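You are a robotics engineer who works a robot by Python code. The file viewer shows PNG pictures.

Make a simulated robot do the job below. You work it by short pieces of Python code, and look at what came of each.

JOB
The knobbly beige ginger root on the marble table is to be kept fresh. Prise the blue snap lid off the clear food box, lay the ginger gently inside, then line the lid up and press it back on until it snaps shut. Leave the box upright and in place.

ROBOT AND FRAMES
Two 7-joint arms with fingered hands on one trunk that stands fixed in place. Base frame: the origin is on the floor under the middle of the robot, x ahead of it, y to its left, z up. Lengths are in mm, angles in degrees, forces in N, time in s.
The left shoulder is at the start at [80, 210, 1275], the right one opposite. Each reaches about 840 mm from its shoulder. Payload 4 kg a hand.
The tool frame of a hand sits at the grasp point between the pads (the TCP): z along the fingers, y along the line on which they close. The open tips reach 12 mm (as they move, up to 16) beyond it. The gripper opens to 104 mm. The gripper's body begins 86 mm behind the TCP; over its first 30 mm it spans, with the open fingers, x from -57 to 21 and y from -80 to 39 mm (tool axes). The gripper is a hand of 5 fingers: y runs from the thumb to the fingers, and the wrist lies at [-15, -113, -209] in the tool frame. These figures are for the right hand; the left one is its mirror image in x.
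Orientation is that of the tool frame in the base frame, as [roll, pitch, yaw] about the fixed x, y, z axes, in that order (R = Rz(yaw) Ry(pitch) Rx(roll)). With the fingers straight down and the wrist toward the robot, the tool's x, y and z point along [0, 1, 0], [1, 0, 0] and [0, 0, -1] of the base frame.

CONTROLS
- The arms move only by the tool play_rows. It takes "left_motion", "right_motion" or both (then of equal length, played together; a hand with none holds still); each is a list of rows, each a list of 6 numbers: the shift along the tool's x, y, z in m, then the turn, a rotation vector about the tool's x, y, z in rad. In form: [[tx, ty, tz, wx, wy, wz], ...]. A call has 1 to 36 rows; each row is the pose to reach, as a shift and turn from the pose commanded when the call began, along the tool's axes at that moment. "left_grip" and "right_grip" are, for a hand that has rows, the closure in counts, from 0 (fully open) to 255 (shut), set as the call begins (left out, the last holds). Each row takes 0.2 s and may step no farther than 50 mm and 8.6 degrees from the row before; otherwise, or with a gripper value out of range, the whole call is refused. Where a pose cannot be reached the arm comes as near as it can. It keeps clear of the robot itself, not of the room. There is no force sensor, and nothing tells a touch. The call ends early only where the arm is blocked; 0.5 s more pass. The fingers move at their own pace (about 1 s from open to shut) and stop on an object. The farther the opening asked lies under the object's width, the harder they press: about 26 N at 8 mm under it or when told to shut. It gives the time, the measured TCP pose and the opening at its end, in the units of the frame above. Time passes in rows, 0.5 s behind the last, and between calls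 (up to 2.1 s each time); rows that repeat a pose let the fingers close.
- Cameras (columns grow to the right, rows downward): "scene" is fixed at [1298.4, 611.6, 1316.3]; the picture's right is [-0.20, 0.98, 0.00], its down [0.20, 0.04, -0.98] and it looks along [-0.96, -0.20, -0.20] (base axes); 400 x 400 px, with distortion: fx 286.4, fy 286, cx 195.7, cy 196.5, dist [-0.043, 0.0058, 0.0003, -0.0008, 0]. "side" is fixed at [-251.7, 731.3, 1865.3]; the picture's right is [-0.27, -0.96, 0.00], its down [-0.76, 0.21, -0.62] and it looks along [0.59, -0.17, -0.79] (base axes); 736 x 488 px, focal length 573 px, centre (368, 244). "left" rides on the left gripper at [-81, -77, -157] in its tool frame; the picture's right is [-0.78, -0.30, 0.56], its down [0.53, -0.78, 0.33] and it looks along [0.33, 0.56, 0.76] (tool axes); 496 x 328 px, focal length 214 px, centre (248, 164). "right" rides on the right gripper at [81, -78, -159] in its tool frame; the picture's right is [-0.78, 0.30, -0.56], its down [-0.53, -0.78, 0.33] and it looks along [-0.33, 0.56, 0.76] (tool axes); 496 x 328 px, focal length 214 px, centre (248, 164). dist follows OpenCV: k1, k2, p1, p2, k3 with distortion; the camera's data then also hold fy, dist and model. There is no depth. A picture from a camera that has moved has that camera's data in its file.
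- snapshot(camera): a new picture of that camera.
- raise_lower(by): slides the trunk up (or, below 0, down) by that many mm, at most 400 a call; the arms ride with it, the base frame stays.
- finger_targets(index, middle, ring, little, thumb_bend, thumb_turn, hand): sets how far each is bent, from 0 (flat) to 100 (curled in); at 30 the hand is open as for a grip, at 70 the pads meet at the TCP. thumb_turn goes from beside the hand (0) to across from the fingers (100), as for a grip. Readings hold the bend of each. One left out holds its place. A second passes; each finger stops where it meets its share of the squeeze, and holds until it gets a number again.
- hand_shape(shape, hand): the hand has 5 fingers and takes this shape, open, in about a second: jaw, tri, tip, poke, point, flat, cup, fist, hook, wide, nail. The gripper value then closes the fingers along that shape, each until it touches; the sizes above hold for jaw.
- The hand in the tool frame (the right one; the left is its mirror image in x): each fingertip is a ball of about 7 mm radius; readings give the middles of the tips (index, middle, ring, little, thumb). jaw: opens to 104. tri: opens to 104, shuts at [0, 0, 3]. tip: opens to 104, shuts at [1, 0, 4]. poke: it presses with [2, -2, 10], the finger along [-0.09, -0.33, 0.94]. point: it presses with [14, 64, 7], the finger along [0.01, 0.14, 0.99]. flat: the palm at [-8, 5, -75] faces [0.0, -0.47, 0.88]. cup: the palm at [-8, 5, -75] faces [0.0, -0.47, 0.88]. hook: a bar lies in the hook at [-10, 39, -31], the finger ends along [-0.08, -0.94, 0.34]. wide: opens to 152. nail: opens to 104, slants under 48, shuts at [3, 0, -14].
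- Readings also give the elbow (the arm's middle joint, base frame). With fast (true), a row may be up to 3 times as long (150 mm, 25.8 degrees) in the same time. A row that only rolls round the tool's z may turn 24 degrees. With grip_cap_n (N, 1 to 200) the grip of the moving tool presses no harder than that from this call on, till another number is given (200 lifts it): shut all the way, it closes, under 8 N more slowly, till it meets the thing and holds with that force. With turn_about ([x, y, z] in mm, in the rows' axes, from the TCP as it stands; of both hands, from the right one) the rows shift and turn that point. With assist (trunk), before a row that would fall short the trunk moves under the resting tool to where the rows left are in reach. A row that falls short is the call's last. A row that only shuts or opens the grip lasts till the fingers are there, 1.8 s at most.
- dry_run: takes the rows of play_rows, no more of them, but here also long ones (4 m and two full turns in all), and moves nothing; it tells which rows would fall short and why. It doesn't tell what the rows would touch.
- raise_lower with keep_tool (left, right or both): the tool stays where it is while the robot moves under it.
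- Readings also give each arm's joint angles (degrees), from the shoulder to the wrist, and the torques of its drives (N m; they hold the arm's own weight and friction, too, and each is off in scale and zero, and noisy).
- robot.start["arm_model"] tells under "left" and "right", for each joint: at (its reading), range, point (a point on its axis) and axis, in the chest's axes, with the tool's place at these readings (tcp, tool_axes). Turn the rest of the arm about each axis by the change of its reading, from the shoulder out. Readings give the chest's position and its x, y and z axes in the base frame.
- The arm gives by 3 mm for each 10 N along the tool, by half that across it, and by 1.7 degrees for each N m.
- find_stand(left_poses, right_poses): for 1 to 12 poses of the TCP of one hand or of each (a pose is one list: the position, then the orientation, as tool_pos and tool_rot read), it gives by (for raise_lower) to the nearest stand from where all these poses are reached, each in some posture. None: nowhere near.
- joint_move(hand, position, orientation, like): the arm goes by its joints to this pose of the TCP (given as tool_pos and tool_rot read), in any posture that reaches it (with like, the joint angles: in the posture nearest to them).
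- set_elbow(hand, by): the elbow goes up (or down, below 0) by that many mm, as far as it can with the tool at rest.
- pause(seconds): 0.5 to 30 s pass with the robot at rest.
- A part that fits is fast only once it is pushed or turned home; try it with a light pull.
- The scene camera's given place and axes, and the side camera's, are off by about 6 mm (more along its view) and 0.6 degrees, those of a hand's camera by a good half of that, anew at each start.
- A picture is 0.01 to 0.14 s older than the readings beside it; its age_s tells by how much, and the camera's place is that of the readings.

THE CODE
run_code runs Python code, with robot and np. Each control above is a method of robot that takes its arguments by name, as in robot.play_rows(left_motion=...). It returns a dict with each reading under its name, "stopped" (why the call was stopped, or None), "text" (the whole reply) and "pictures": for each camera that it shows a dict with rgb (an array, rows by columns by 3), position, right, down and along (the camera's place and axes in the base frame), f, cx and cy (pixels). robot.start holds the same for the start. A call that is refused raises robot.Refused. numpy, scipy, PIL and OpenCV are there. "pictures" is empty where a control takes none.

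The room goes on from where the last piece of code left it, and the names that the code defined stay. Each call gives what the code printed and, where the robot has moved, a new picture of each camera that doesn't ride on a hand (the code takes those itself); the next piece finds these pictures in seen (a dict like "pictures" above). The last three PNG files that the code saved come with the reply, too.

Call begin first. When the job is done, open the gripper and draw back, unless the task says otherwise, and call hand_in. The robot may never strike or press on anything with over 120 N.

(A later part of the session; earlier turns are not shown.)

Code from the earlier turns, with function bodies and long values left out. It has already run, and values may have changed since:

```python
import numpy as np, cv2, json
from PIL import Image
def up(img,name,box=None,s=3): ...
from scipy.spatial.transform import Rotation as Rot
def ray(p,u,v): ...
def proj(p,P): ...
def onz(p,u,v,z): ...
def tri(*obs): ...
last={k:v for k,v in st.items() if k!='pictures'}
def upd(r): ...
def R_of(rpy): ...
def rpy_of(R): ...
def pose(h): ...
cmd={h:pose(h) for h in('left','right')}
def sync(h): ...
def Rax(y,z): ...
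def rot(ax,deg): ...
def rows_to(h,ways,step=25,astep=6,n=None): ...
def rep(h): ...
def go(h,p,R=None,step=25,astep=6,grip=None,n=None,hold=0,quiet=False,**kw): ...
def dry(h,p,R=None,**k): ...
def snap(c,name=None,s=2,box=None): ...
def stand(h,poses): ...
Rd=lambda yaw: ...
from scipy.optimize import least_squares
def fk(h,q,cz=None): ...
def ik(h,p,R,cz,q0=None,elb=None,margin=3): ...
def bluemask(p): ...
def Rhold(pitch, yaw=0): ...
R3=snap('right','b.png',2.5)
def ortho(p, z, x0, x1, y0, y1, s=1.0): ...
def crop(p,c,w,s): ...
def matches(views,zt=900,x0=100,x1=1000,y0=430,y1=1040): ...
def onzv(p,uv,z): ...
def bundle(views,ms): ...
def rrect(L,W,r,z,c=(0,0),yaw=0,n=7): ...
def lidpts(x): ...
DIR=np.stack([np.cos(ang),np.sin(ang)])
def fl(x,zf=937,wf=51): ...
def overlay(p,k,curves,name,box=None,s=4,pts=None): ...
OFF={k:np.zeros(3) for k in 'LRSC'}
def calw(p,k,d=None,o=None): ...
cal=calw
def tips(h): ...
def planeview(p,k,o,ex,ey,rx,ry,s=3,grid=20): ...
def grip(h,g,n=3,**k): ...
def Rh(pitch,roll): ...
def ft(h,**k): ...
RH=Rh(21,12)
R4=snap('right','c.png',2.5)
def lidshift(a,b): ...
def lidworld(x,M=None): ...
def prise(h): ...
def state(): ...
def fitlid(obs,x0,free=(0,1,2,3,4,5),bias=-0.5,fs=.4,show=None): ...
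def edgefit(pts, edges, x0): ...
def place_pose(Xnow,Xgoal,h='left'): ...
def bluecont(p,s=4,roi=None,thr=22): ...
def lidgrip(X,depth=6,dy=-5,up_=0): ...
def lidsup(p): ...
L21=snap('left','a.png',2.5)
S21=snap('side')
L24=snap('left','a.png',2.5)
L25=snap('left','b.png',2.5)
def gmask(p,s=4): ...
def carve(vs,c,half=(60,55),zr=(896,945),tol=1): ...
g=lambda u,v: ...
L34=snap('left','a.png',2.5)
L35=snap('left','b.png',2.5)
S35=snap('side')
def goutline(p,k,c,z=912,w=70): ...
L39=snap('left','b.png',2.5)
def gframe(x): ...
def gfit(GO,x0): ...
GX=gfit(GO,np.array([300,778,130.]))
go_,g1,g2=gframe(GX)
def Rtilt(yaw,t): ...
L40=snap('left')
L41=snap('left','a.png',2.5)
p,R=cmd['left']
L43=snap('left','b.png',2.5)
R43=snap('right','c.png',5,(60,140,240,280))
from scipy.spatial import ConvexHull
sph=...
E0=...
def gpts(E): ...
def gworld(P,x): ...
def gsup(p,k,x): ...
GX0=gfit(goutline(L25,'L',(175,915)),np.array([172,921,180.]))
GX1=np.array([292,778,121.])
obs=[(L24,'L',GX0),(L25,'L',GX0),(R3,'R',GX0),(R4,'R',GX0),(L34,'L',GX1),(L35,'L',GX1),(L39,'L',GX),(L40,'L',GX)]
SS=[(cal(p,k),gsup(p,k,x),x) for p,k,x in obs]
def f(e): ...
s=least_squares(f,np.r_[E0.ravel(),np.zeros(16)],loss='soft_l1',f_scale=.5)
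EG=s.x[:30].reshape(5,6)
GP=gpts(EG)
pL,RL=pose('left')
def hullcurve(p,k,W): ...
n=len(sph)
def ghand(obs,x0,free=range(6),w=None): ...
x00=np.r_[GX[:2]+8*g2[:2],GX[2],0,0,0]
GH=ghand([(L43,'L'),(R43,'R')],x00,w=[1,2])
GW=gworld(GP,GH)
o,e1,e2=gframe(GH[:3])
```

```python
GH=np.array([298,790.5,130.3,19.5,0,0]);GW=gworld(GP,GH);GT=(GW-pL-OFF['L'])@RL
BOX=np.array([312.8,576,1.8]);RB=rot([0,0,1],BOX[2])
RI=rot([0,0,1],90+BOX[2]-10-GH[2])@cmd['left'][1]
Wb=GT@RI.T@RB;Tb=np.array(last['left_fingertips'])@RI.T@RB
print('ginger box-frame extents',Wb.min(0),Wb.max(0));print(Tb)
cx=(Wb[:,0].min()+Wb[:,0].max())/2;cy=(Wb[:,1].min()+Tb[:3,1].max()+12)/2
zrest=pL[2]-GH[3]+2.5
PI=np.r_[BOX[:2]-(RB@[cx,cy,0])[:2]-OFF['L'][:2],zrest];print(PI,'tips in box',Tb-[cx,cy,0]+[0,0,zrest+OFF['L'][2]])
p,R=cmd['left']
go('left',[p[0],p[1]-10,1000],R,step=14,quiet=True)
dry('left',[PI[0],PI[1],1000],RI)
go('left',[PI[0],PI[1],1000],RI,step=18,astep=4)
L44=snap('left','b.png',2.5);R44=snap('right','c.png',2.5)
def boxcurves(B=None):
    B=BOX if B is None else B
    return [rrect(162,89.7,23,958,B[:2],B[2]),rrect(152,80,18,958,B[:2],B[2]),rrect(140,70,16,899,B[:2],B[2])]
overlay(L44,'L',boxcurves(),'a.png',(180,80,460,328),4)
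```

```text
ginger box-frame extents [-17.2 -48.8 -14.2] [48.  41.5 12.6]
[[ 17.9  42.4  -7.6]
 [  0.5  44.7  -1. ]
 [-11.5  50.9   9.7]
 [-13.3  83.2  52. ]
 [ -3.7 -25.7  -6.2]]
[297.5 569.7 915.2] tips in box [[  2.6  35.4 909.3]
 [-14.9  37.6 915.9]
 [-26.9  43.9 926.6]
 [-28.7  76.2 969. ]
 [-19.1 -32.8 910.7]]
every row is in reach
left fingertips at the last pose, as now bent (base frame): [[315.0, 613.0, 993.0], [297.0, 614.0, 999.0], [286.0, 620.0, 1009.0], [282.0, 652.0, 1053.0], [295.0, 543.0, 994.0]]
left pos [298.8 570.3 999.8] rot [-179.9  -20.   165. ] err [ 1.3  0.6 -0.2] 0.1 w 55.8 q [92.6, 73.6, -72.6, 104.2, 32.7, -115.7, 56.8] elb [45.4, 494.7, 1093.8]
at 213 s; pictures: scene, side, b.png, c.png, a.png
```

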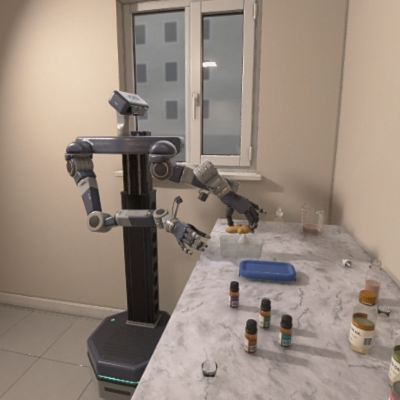

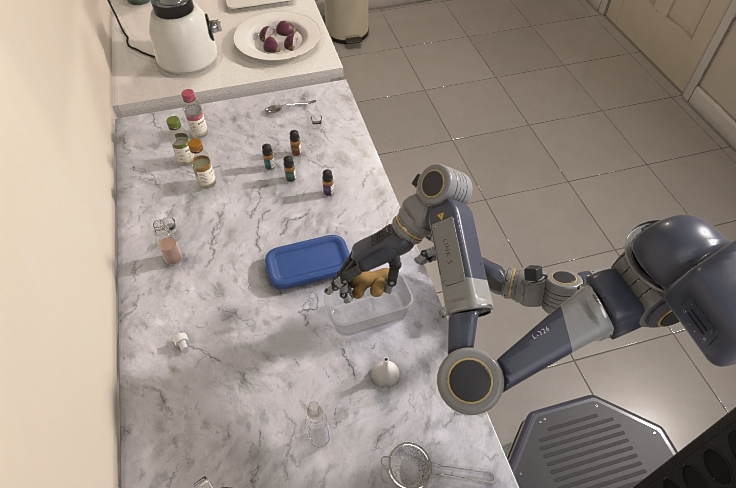

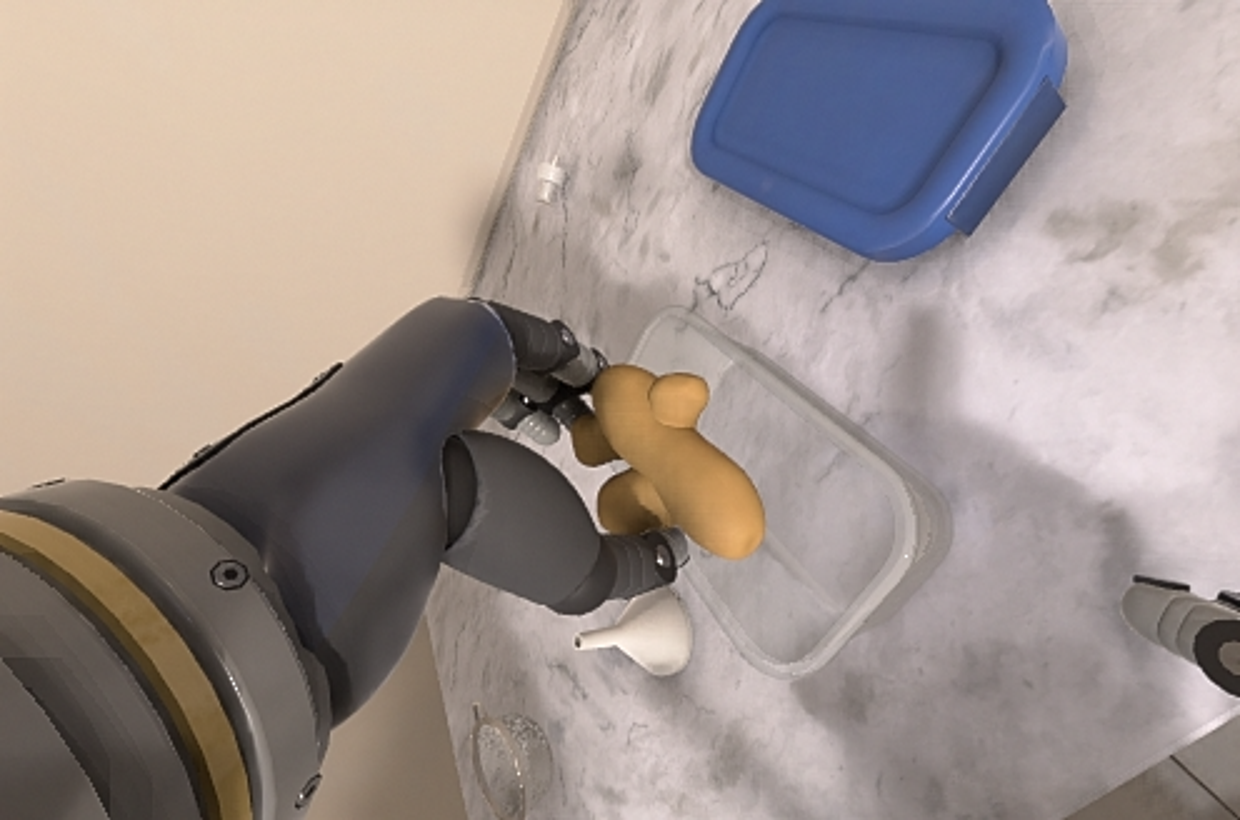

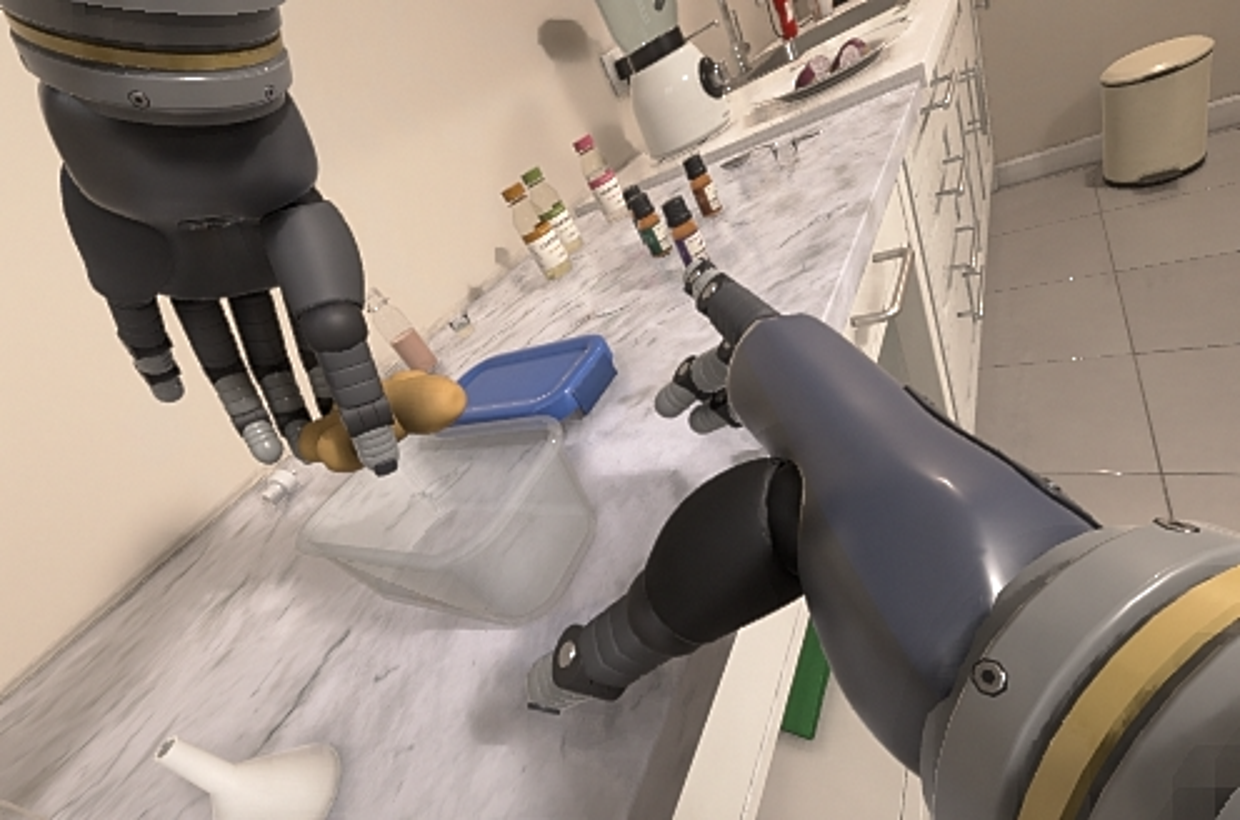

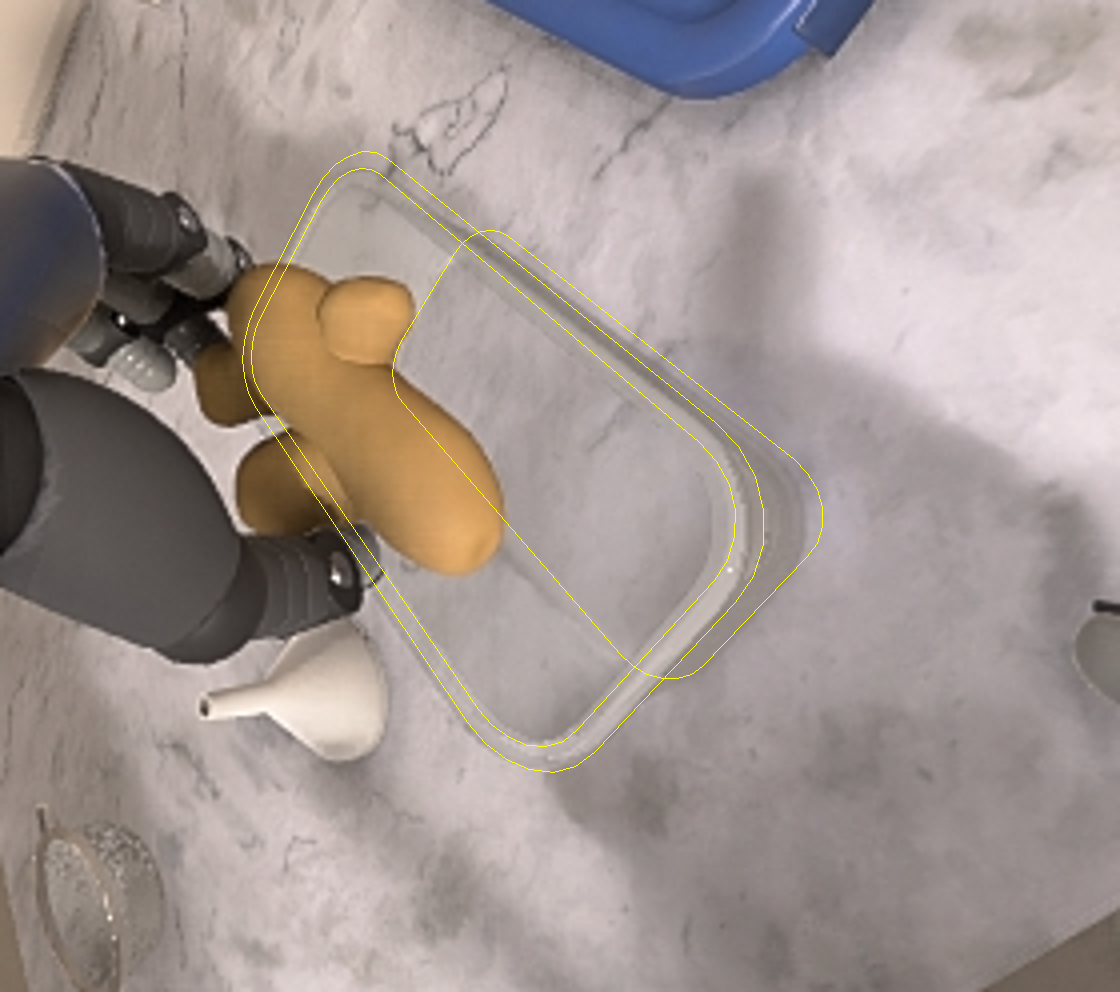

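```python
pL,RL=pose('left')
c0=(GT@RL.T+pL+OFF['L']);
x00=np.array([0,0,81.8,pL[2]-zrest+2.5,0,0]);x00[:2]=c0.mean(0)[:2]-gworld(GP,x00).mean(0)[:2]
GHa=ghand([(L44,'L')],x00,free=(0,1,2,4,5));GHb=ghand([(L44,'L')],x00)
for G_ in (GHa,GHb):
    Wb=(gworld(GP,G_)-np.r_[BOX[:2],0])@RB;print(Wb.min(0),Wb.max(0))
go('right',[313,425,950],RH,step=15,quiet=True)
PI[0]-=1.5
go('left',[PI[0],PI[1],965],RI,step=9)
go('left',[PI[0],PI[1],945],RI,step=5)
L45=snap('left');R45=snap('right')
overlay(L45,'L',boxcurves(),'a.png',(180,80,460,328),4);overlay(R45,'R',boxcurves(),'b.png',(80,110,280,290),5)
snap('side','c.png',6,(300,230,450,350))
```

```text
ginger [321.1 572.3  83.   87.1  -0.3  -0.3] [0.5]
ginger [320.1 573.7  82.   85.1  -0.9   2.1] [0.3]
[-28.8 -57.6 987.1] [  36.3   32.5 1014.2]
[-29.8 -56.1 984.4] [  35.4   34.2 1012.4]
left pos [296.5 569.1 965.9] rot [-179.8  -20.1  164.9] err [ 0.5 -0.6  0.9] 0.2 w 55.8 q [94.6, 70.2, -77.6, 104.6, 29.6, -111.9, 58.7] elb [38.8, 487.4, 1078.9]
left pos [296.4 569.7 945.6] rot [-179.8  -20.1  165. ] err [ 0.4 -0.   0.6] 0.2 w 55.7 q [95.3, 67.7, -80.1, 104.2, 27.1, -109.8, 59.5] elb [36.2, 482.6, 1067.5]
at 216 s; pictures: scene, side, a.png, b.png, c.png
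```

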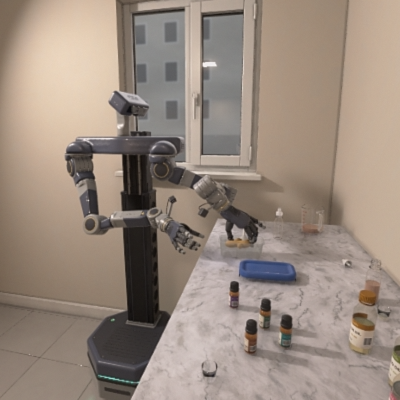

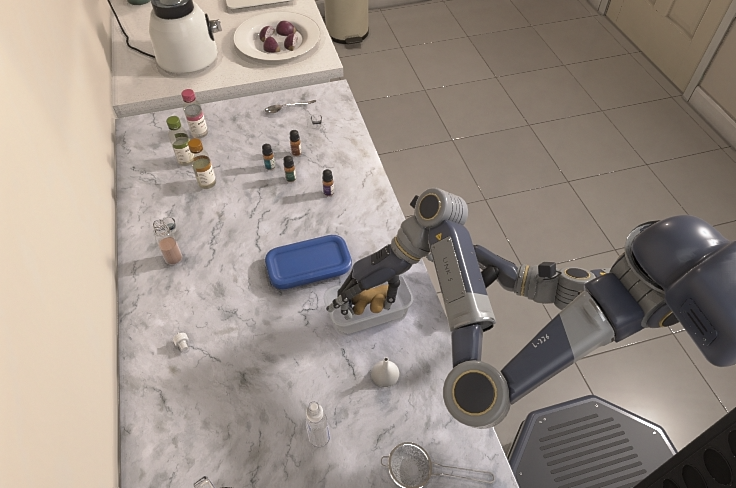

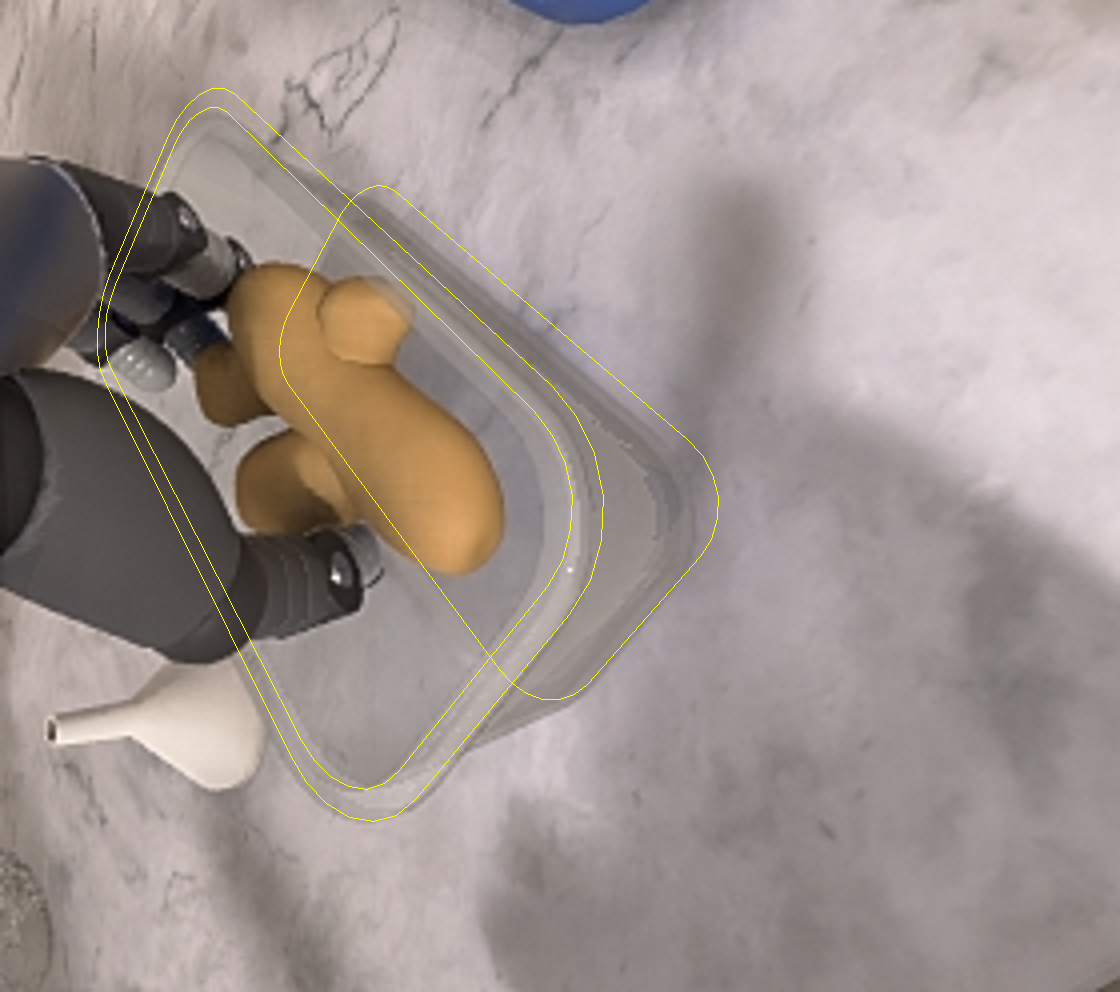

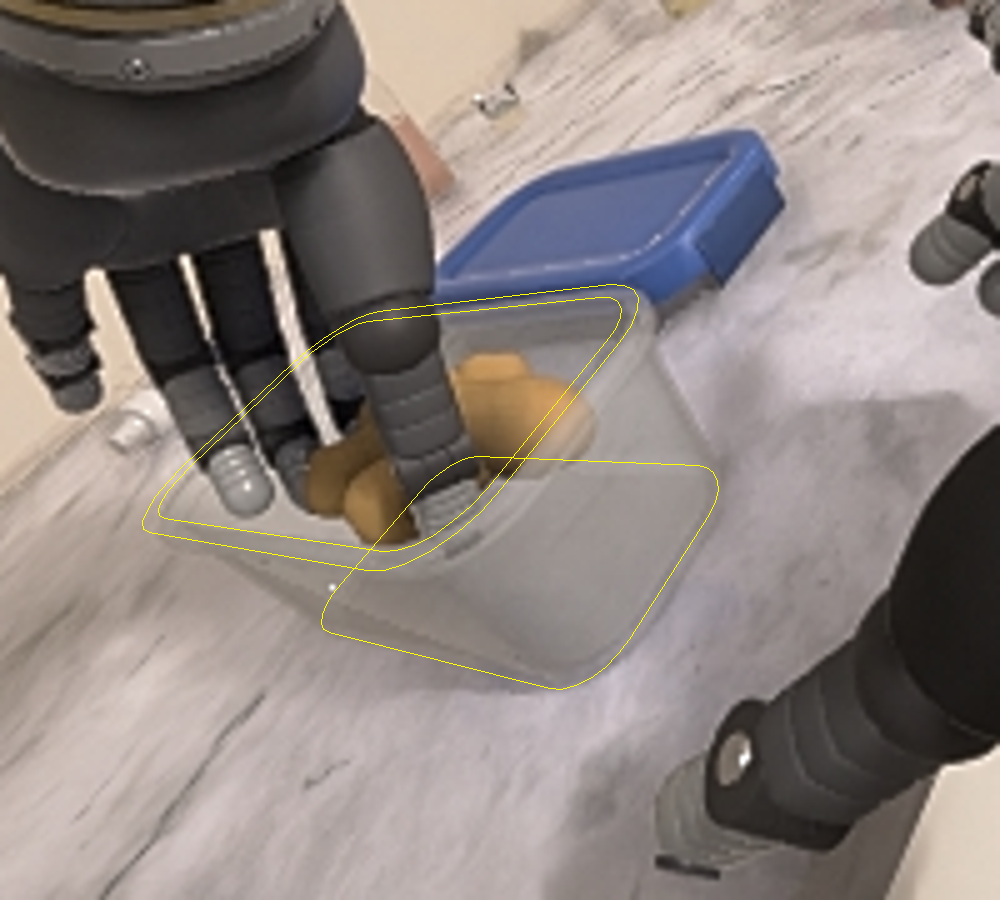

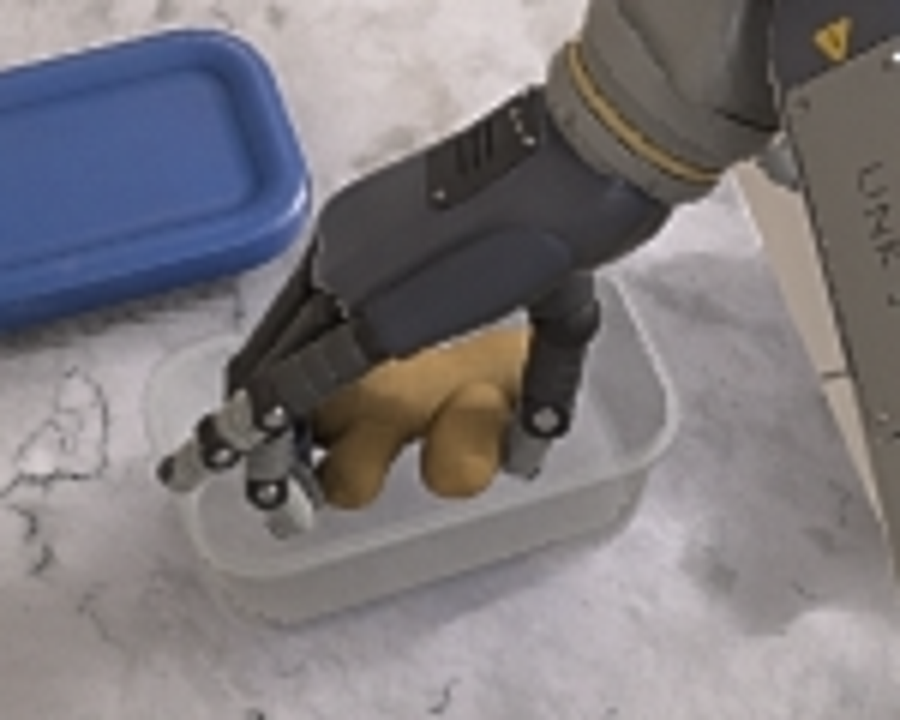

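```python
PI[0]-=2
for z in (932,924,920,917.5,915.5,914):
    go('left',[PI[0],PI[1]+1,z],RI,step=3,quiet=True)
    e=pose('left')[0]-cmd['left'][0];print(z,e,np.array(last['left_tool_rot']),last['left_joint torques'],last['left_fingertips'][2],last['left_fingertips'][4])
    if e[2]>1.8:break
L46=snap('left');R46=snap('right')
overlay(L46,'L',boxcurves(),'a.png',(180,80,460,328),4);overlay(R46,'R',boxcurves(),'b.png',(80,110,280,290),5)
snap('side','c.png',6,(300,230,450,350))
```

```text
932 [ 0.8 -1.5 -0.5] [-179.8  -20.1  164.9] [1.07, 10.41, 4.5, 1.8, -0.87, 0.2, -0.12] [27.5, 45.4, -0.3] [-5.9, -25.6, 3.6]
924 [ 1.3 -0.8  0.4] [-179.8  -20.1  164.9] [0.7, 10.26, 4.55, 2.66, -0.84, 0.26, -0.04] [27.5, 45.4, -0.3] [-5.9, -25.6, 3.6]
920 [ 0.4 -0.   0.9] [-179.8  -20.1  164.9] [0.19, 10.1, 4.31, 2.73, -0.89, 0.14, -0.06] [27.5, 45.4, -0.3] [-5.9, -25.6, 3.6]
917.5 [0.2 1.1 1.2] [-179.9  -20.   165. ] [0.58, 9.42, 4.1, 1.9, -0.69, 0.21, -0.06] [27.5, 45.4, -0.3] [-5.9, -25.6, 3.6]
915.5 [0.5 0.8 2.9] [-179.9  -20.   165.1] [0.12, 7.88, 2.98, 1.75, -0.27, 0.25, -0.11] [27.5, 45.4, -0.3] [-5.7, -23.9, 2.8]
at 220 s; pictures: scene, side, a.png, b.png, c.png
```

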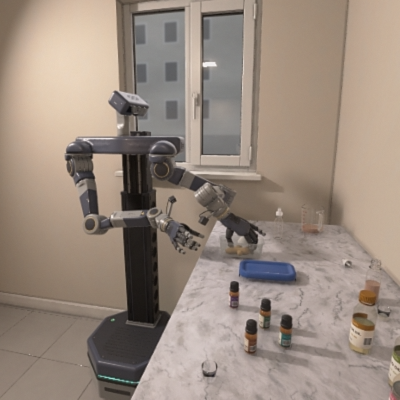

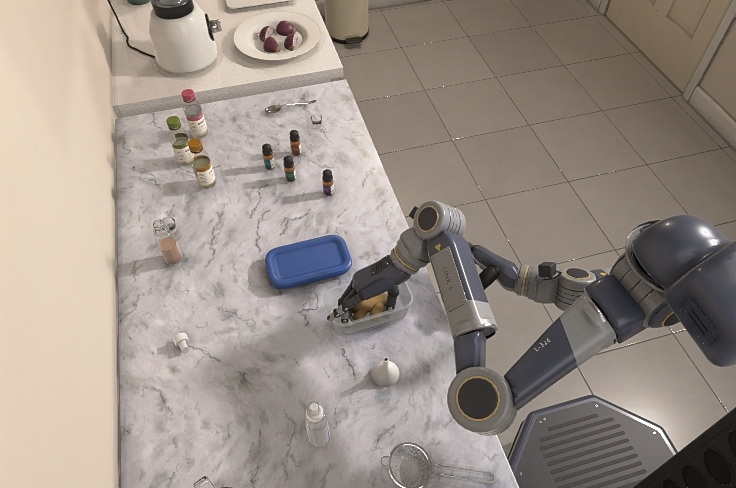

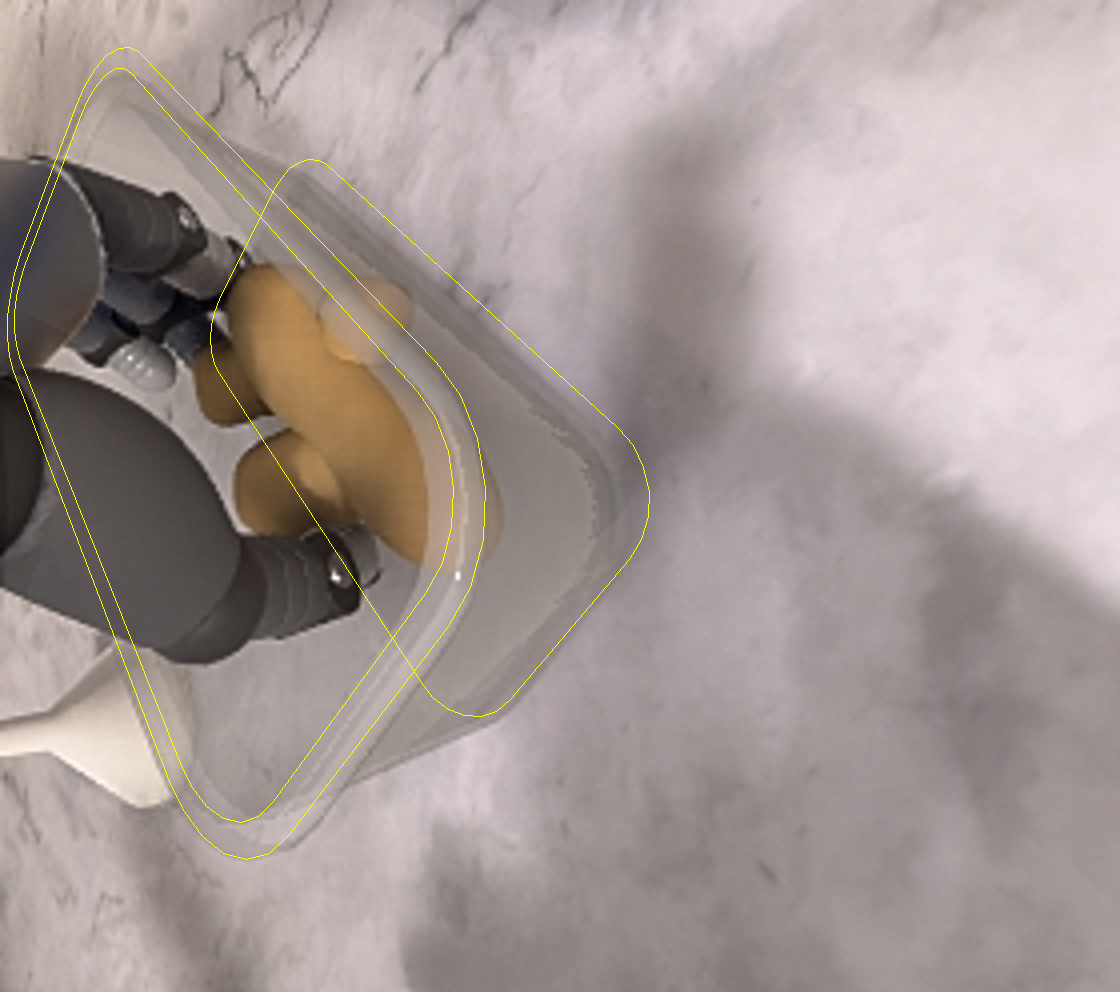

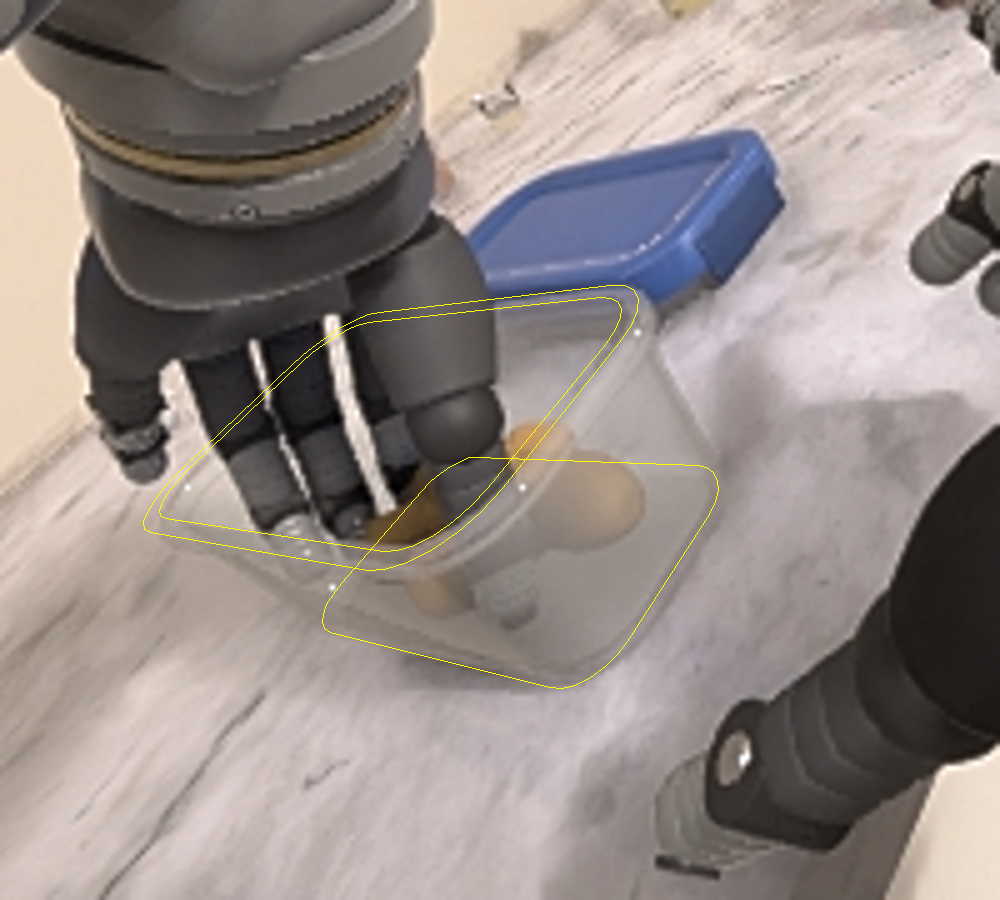

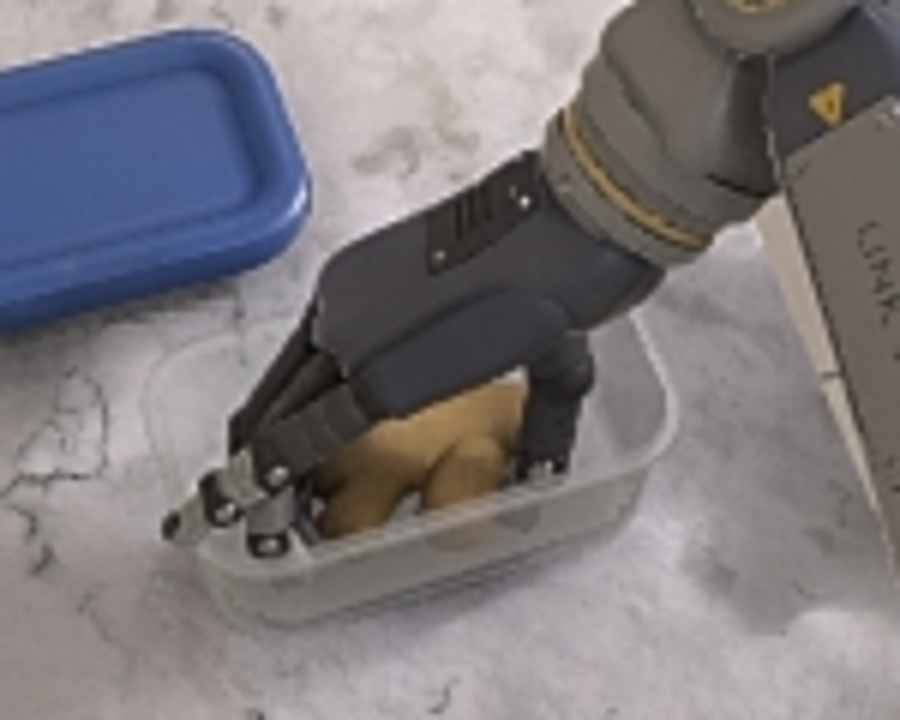

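```python
go('left',[PI[0],PI[1]+1,918],RI,step=3,quiet=True)
ft('left',index=33,middle=34,thumb_bend=42)
ft('left',index=33,middle=34,thumb_bend=42)
snap('left','a.png',2.5)
go('left',[PI[0]+3,PI[1]+1,945],RI,step=5)
go('left',[PI[0]+5,PI[1]+1,1000],RI,step=12)
go('left',[358,620,1100],Rd(0),step=20,astep=5)
L47=snap('left','b.png',2.5);R47=snap('right','c.png',2.5)
```

```text
[35.0, 34.0, 41.0, 0.0, 43.0, 97.0] [[-7.7, 50.6, 4.3], [12.0, 52.1, 5.4], [27.5, 45.4, -0.3], [52.4, 75.8, -36.3], [-4.5, -34.0, 4.1]] 69.2 None
[33.0, 34.0, 41.0, 0.0, 60.0, 97.0] [[-6.2, 56.0, 3.7], [10.3, 53.9, 4.4], [27.5, 45.4, -0.3], [52.4, 75.8, -36.3], [-3.7, -31.6, 4.2]] 72.0 None
left pos [297.4 571.  944.8] rot [-179.9  -20.   165. ] err [ 0.4  0.3 -0.2] 0.1 w 85.1 q [95.2, 67.6, -80.0, 104.0, 27.0, -109.7, 59.3] elb [35.5, 483.4, 1068.9]
left pos [ 299.1  570.3 1001.3] rot [-179.9  -20.   165. ] err [ 0.1 -0.4  1.3] 0.1 w 85.5 q [92.6, 74.1, -72.5, 103.9, 33.2, -115.6, 56.7] elb [46.0, 494.5, 1096.1]
left pos [ 359.   618.4 1100.3] rot [179.9   0.1  89.9] err [ 1.  -1.6  0.3] 0.2 w 85.5 q [93.0, 80.7, -43.8, 69.5, 81.6, -96.3, -29.5] elb [51.5, 504.1, 1118.9]
at 230 s; pictures: scene, side, a.png, b.png, c.png
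```

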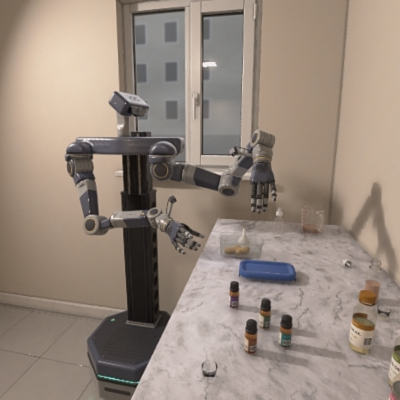

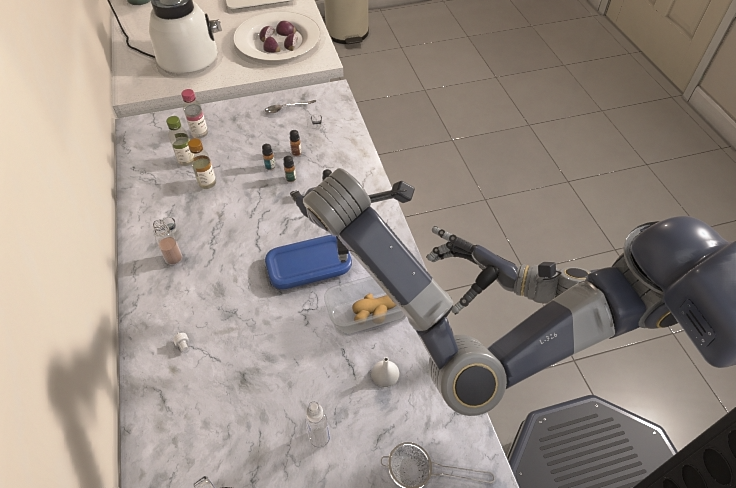

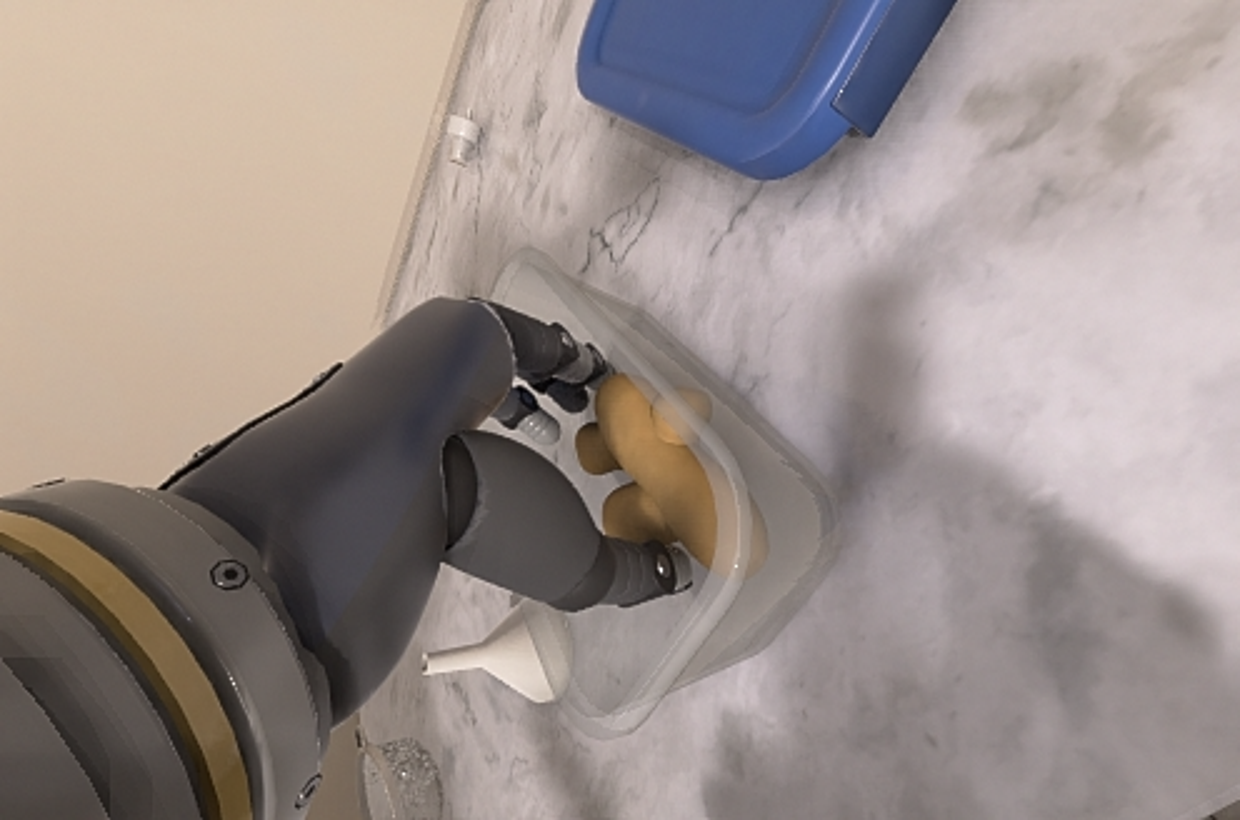

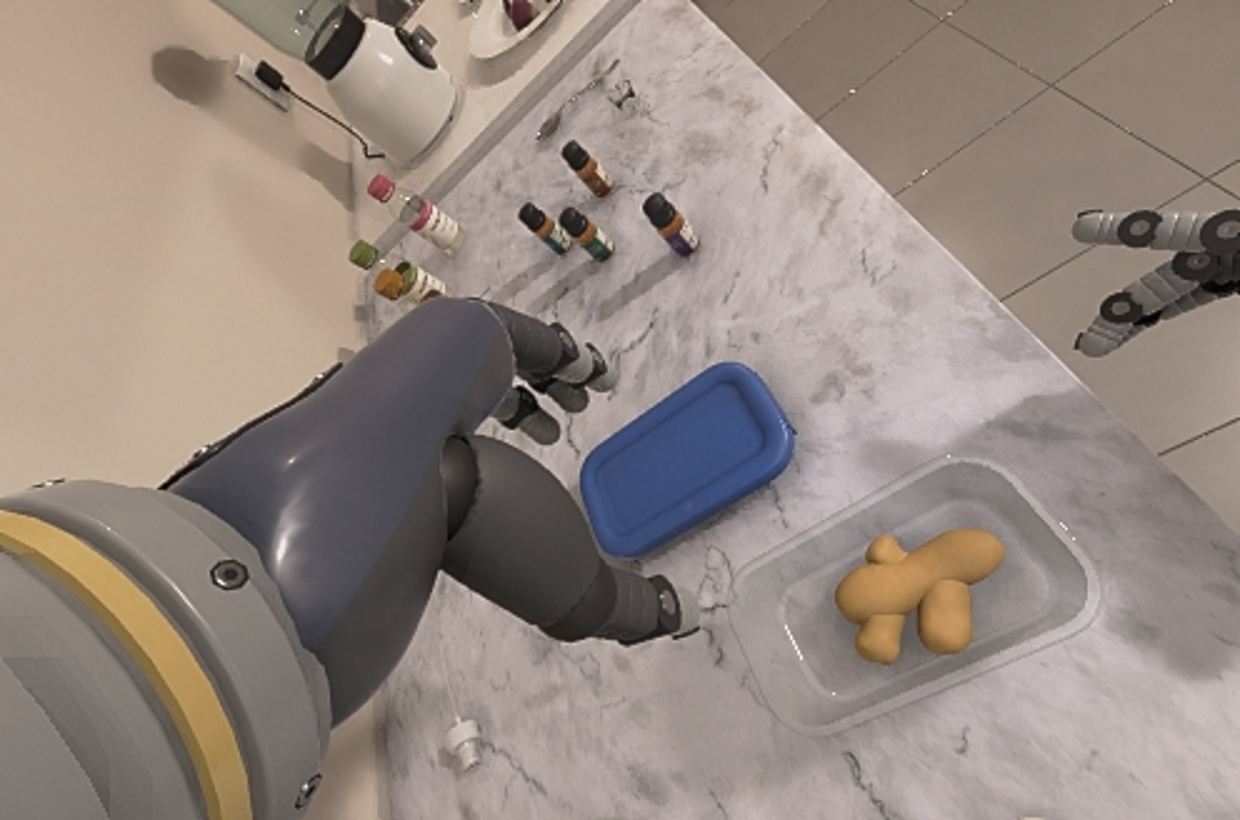

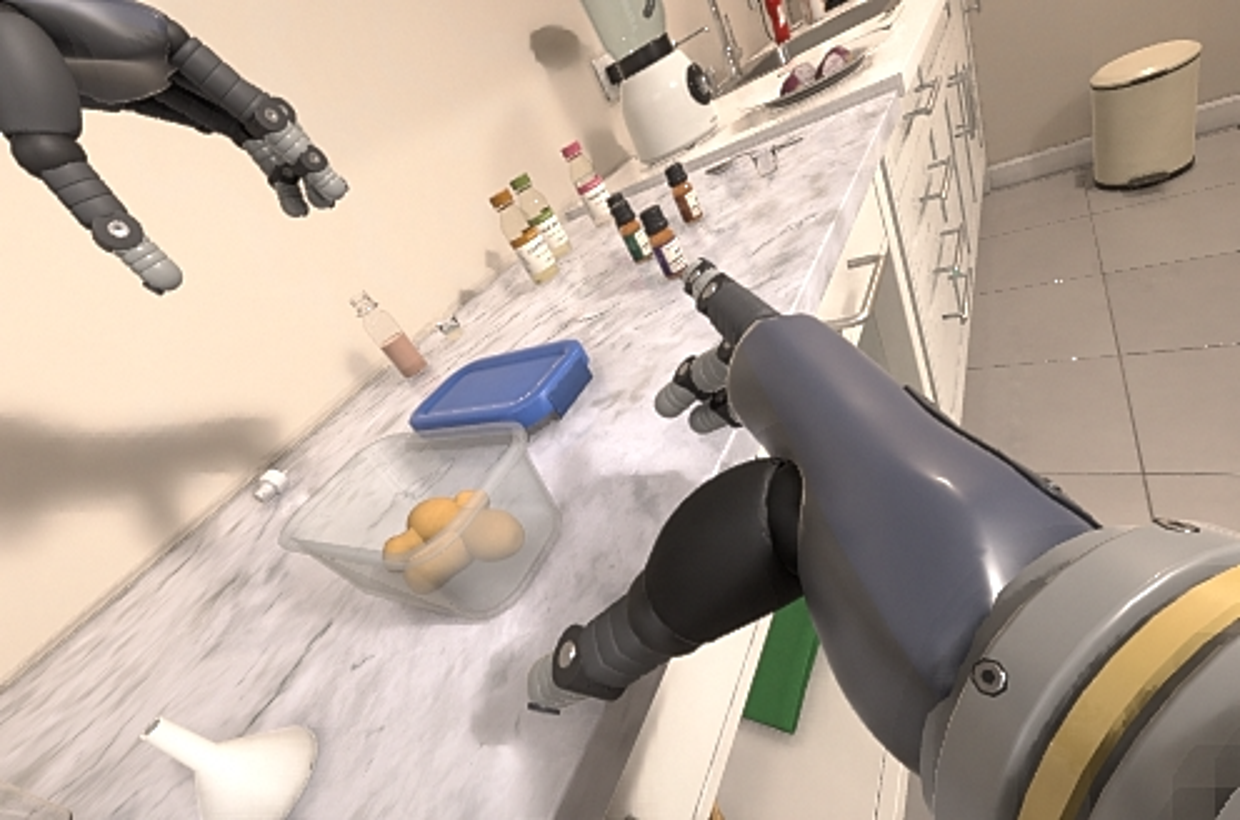

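```python
r=upd(robot.hand_shape(shape='wide',hand='left'));grip('left',45,n=3,quiet=True)
go('left',[312,600,1030],Rd(1.8));L48=snap('left')
go('left',[312,571,990],Rd(1.8),step=12);L49=snap('left');R49=snap('right')
def enh(a):
    g=cv2.cvtColor(a,cv2.COLOR_RGB2GRAY);g=cv2.createCLAHE(5,(4,6)).apply(g);return np.dstack([g]*3)
def boxview(p,k,z,B=None,s=5):
    B=BOX if B is None else B;Rb=rot([0,0,1],B[2])
    a=enh(planeview(p,k,np.r_[B[:2],z],Rb[:,0],-Rb[:,1],(-55,55),(-92,92),s,0))
    c=rrect(162,90,23,0)[:,:2];uv=np.stack([(c[:,0]+55)*s,(-c[:,1]+92)*s],1)
    b=a.copy();cv2.polylines(b,[np.round(uv).astype(np.int32)],True,(255,0,0),1);return cv2.addWeighted(a,.4,b,.6,0)
Image.fromarray(np.hstack([boxview(p,k,955.5) for p,k in[(L47,'L'),(L48,'L'),(L49,'L')]])).save('a.png')
Image.fromarray(np.hstack([boxview(p,k,955.5) for p,k in[(L44,'L'),(R49,'R'),(S35,'S')]])).save('b.png')
XL=fitlid([(L47,'L',(220,130,340,240)),(S21,'S',(250,220,370,300))],[455,665,923,0,0,0],free=(0,1,2,5))
XL=fitlid([(L47,'L',(220,130,340,240)),(L21,'L',(200,120,400,300))],[455,665,923,0,0,0],free=(0,1,2,5),show='c.png')
```

```text
[25.0, 24.0, 23.0, 16.0, 0.0, 100.0] [[-6.1, 68.8, -4.1], [10.5, 70.2, -1.4], [26.4, 69.8, -6.3], [42.7, 67.3, -27.1], [0.0, -70.2, -4.1]]
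left pos [ 312.2  599.7 1030. ] rot [179.9   0.   91.5] err [ 0.2 -0.3  0. ] 0.3 w 125.2 q [101.9, 65.9, -44.6, 84.0, 76.0, -96.2, -30.5] elb [10.2, 469.9, 1050.1]
left pos [312.9 571.7 989.2] rot [-180.     0.    91.5] err [ 0.9  0.7 -0.8] 0.3 w 125.2 q [101.4, 55.2, -42.4, 91.9, 68.2, -98.0, -30.7] elb [20.4, 440.2, 1000.9]
lid [458.2 664.9 921.4   0.    0.    1.5] med 0.41
lid [457.3 664.1 923.    0.    0.    0.2] med 0.34
at 235 s; pictures: scene, side, a.png, b.png, c.png
```

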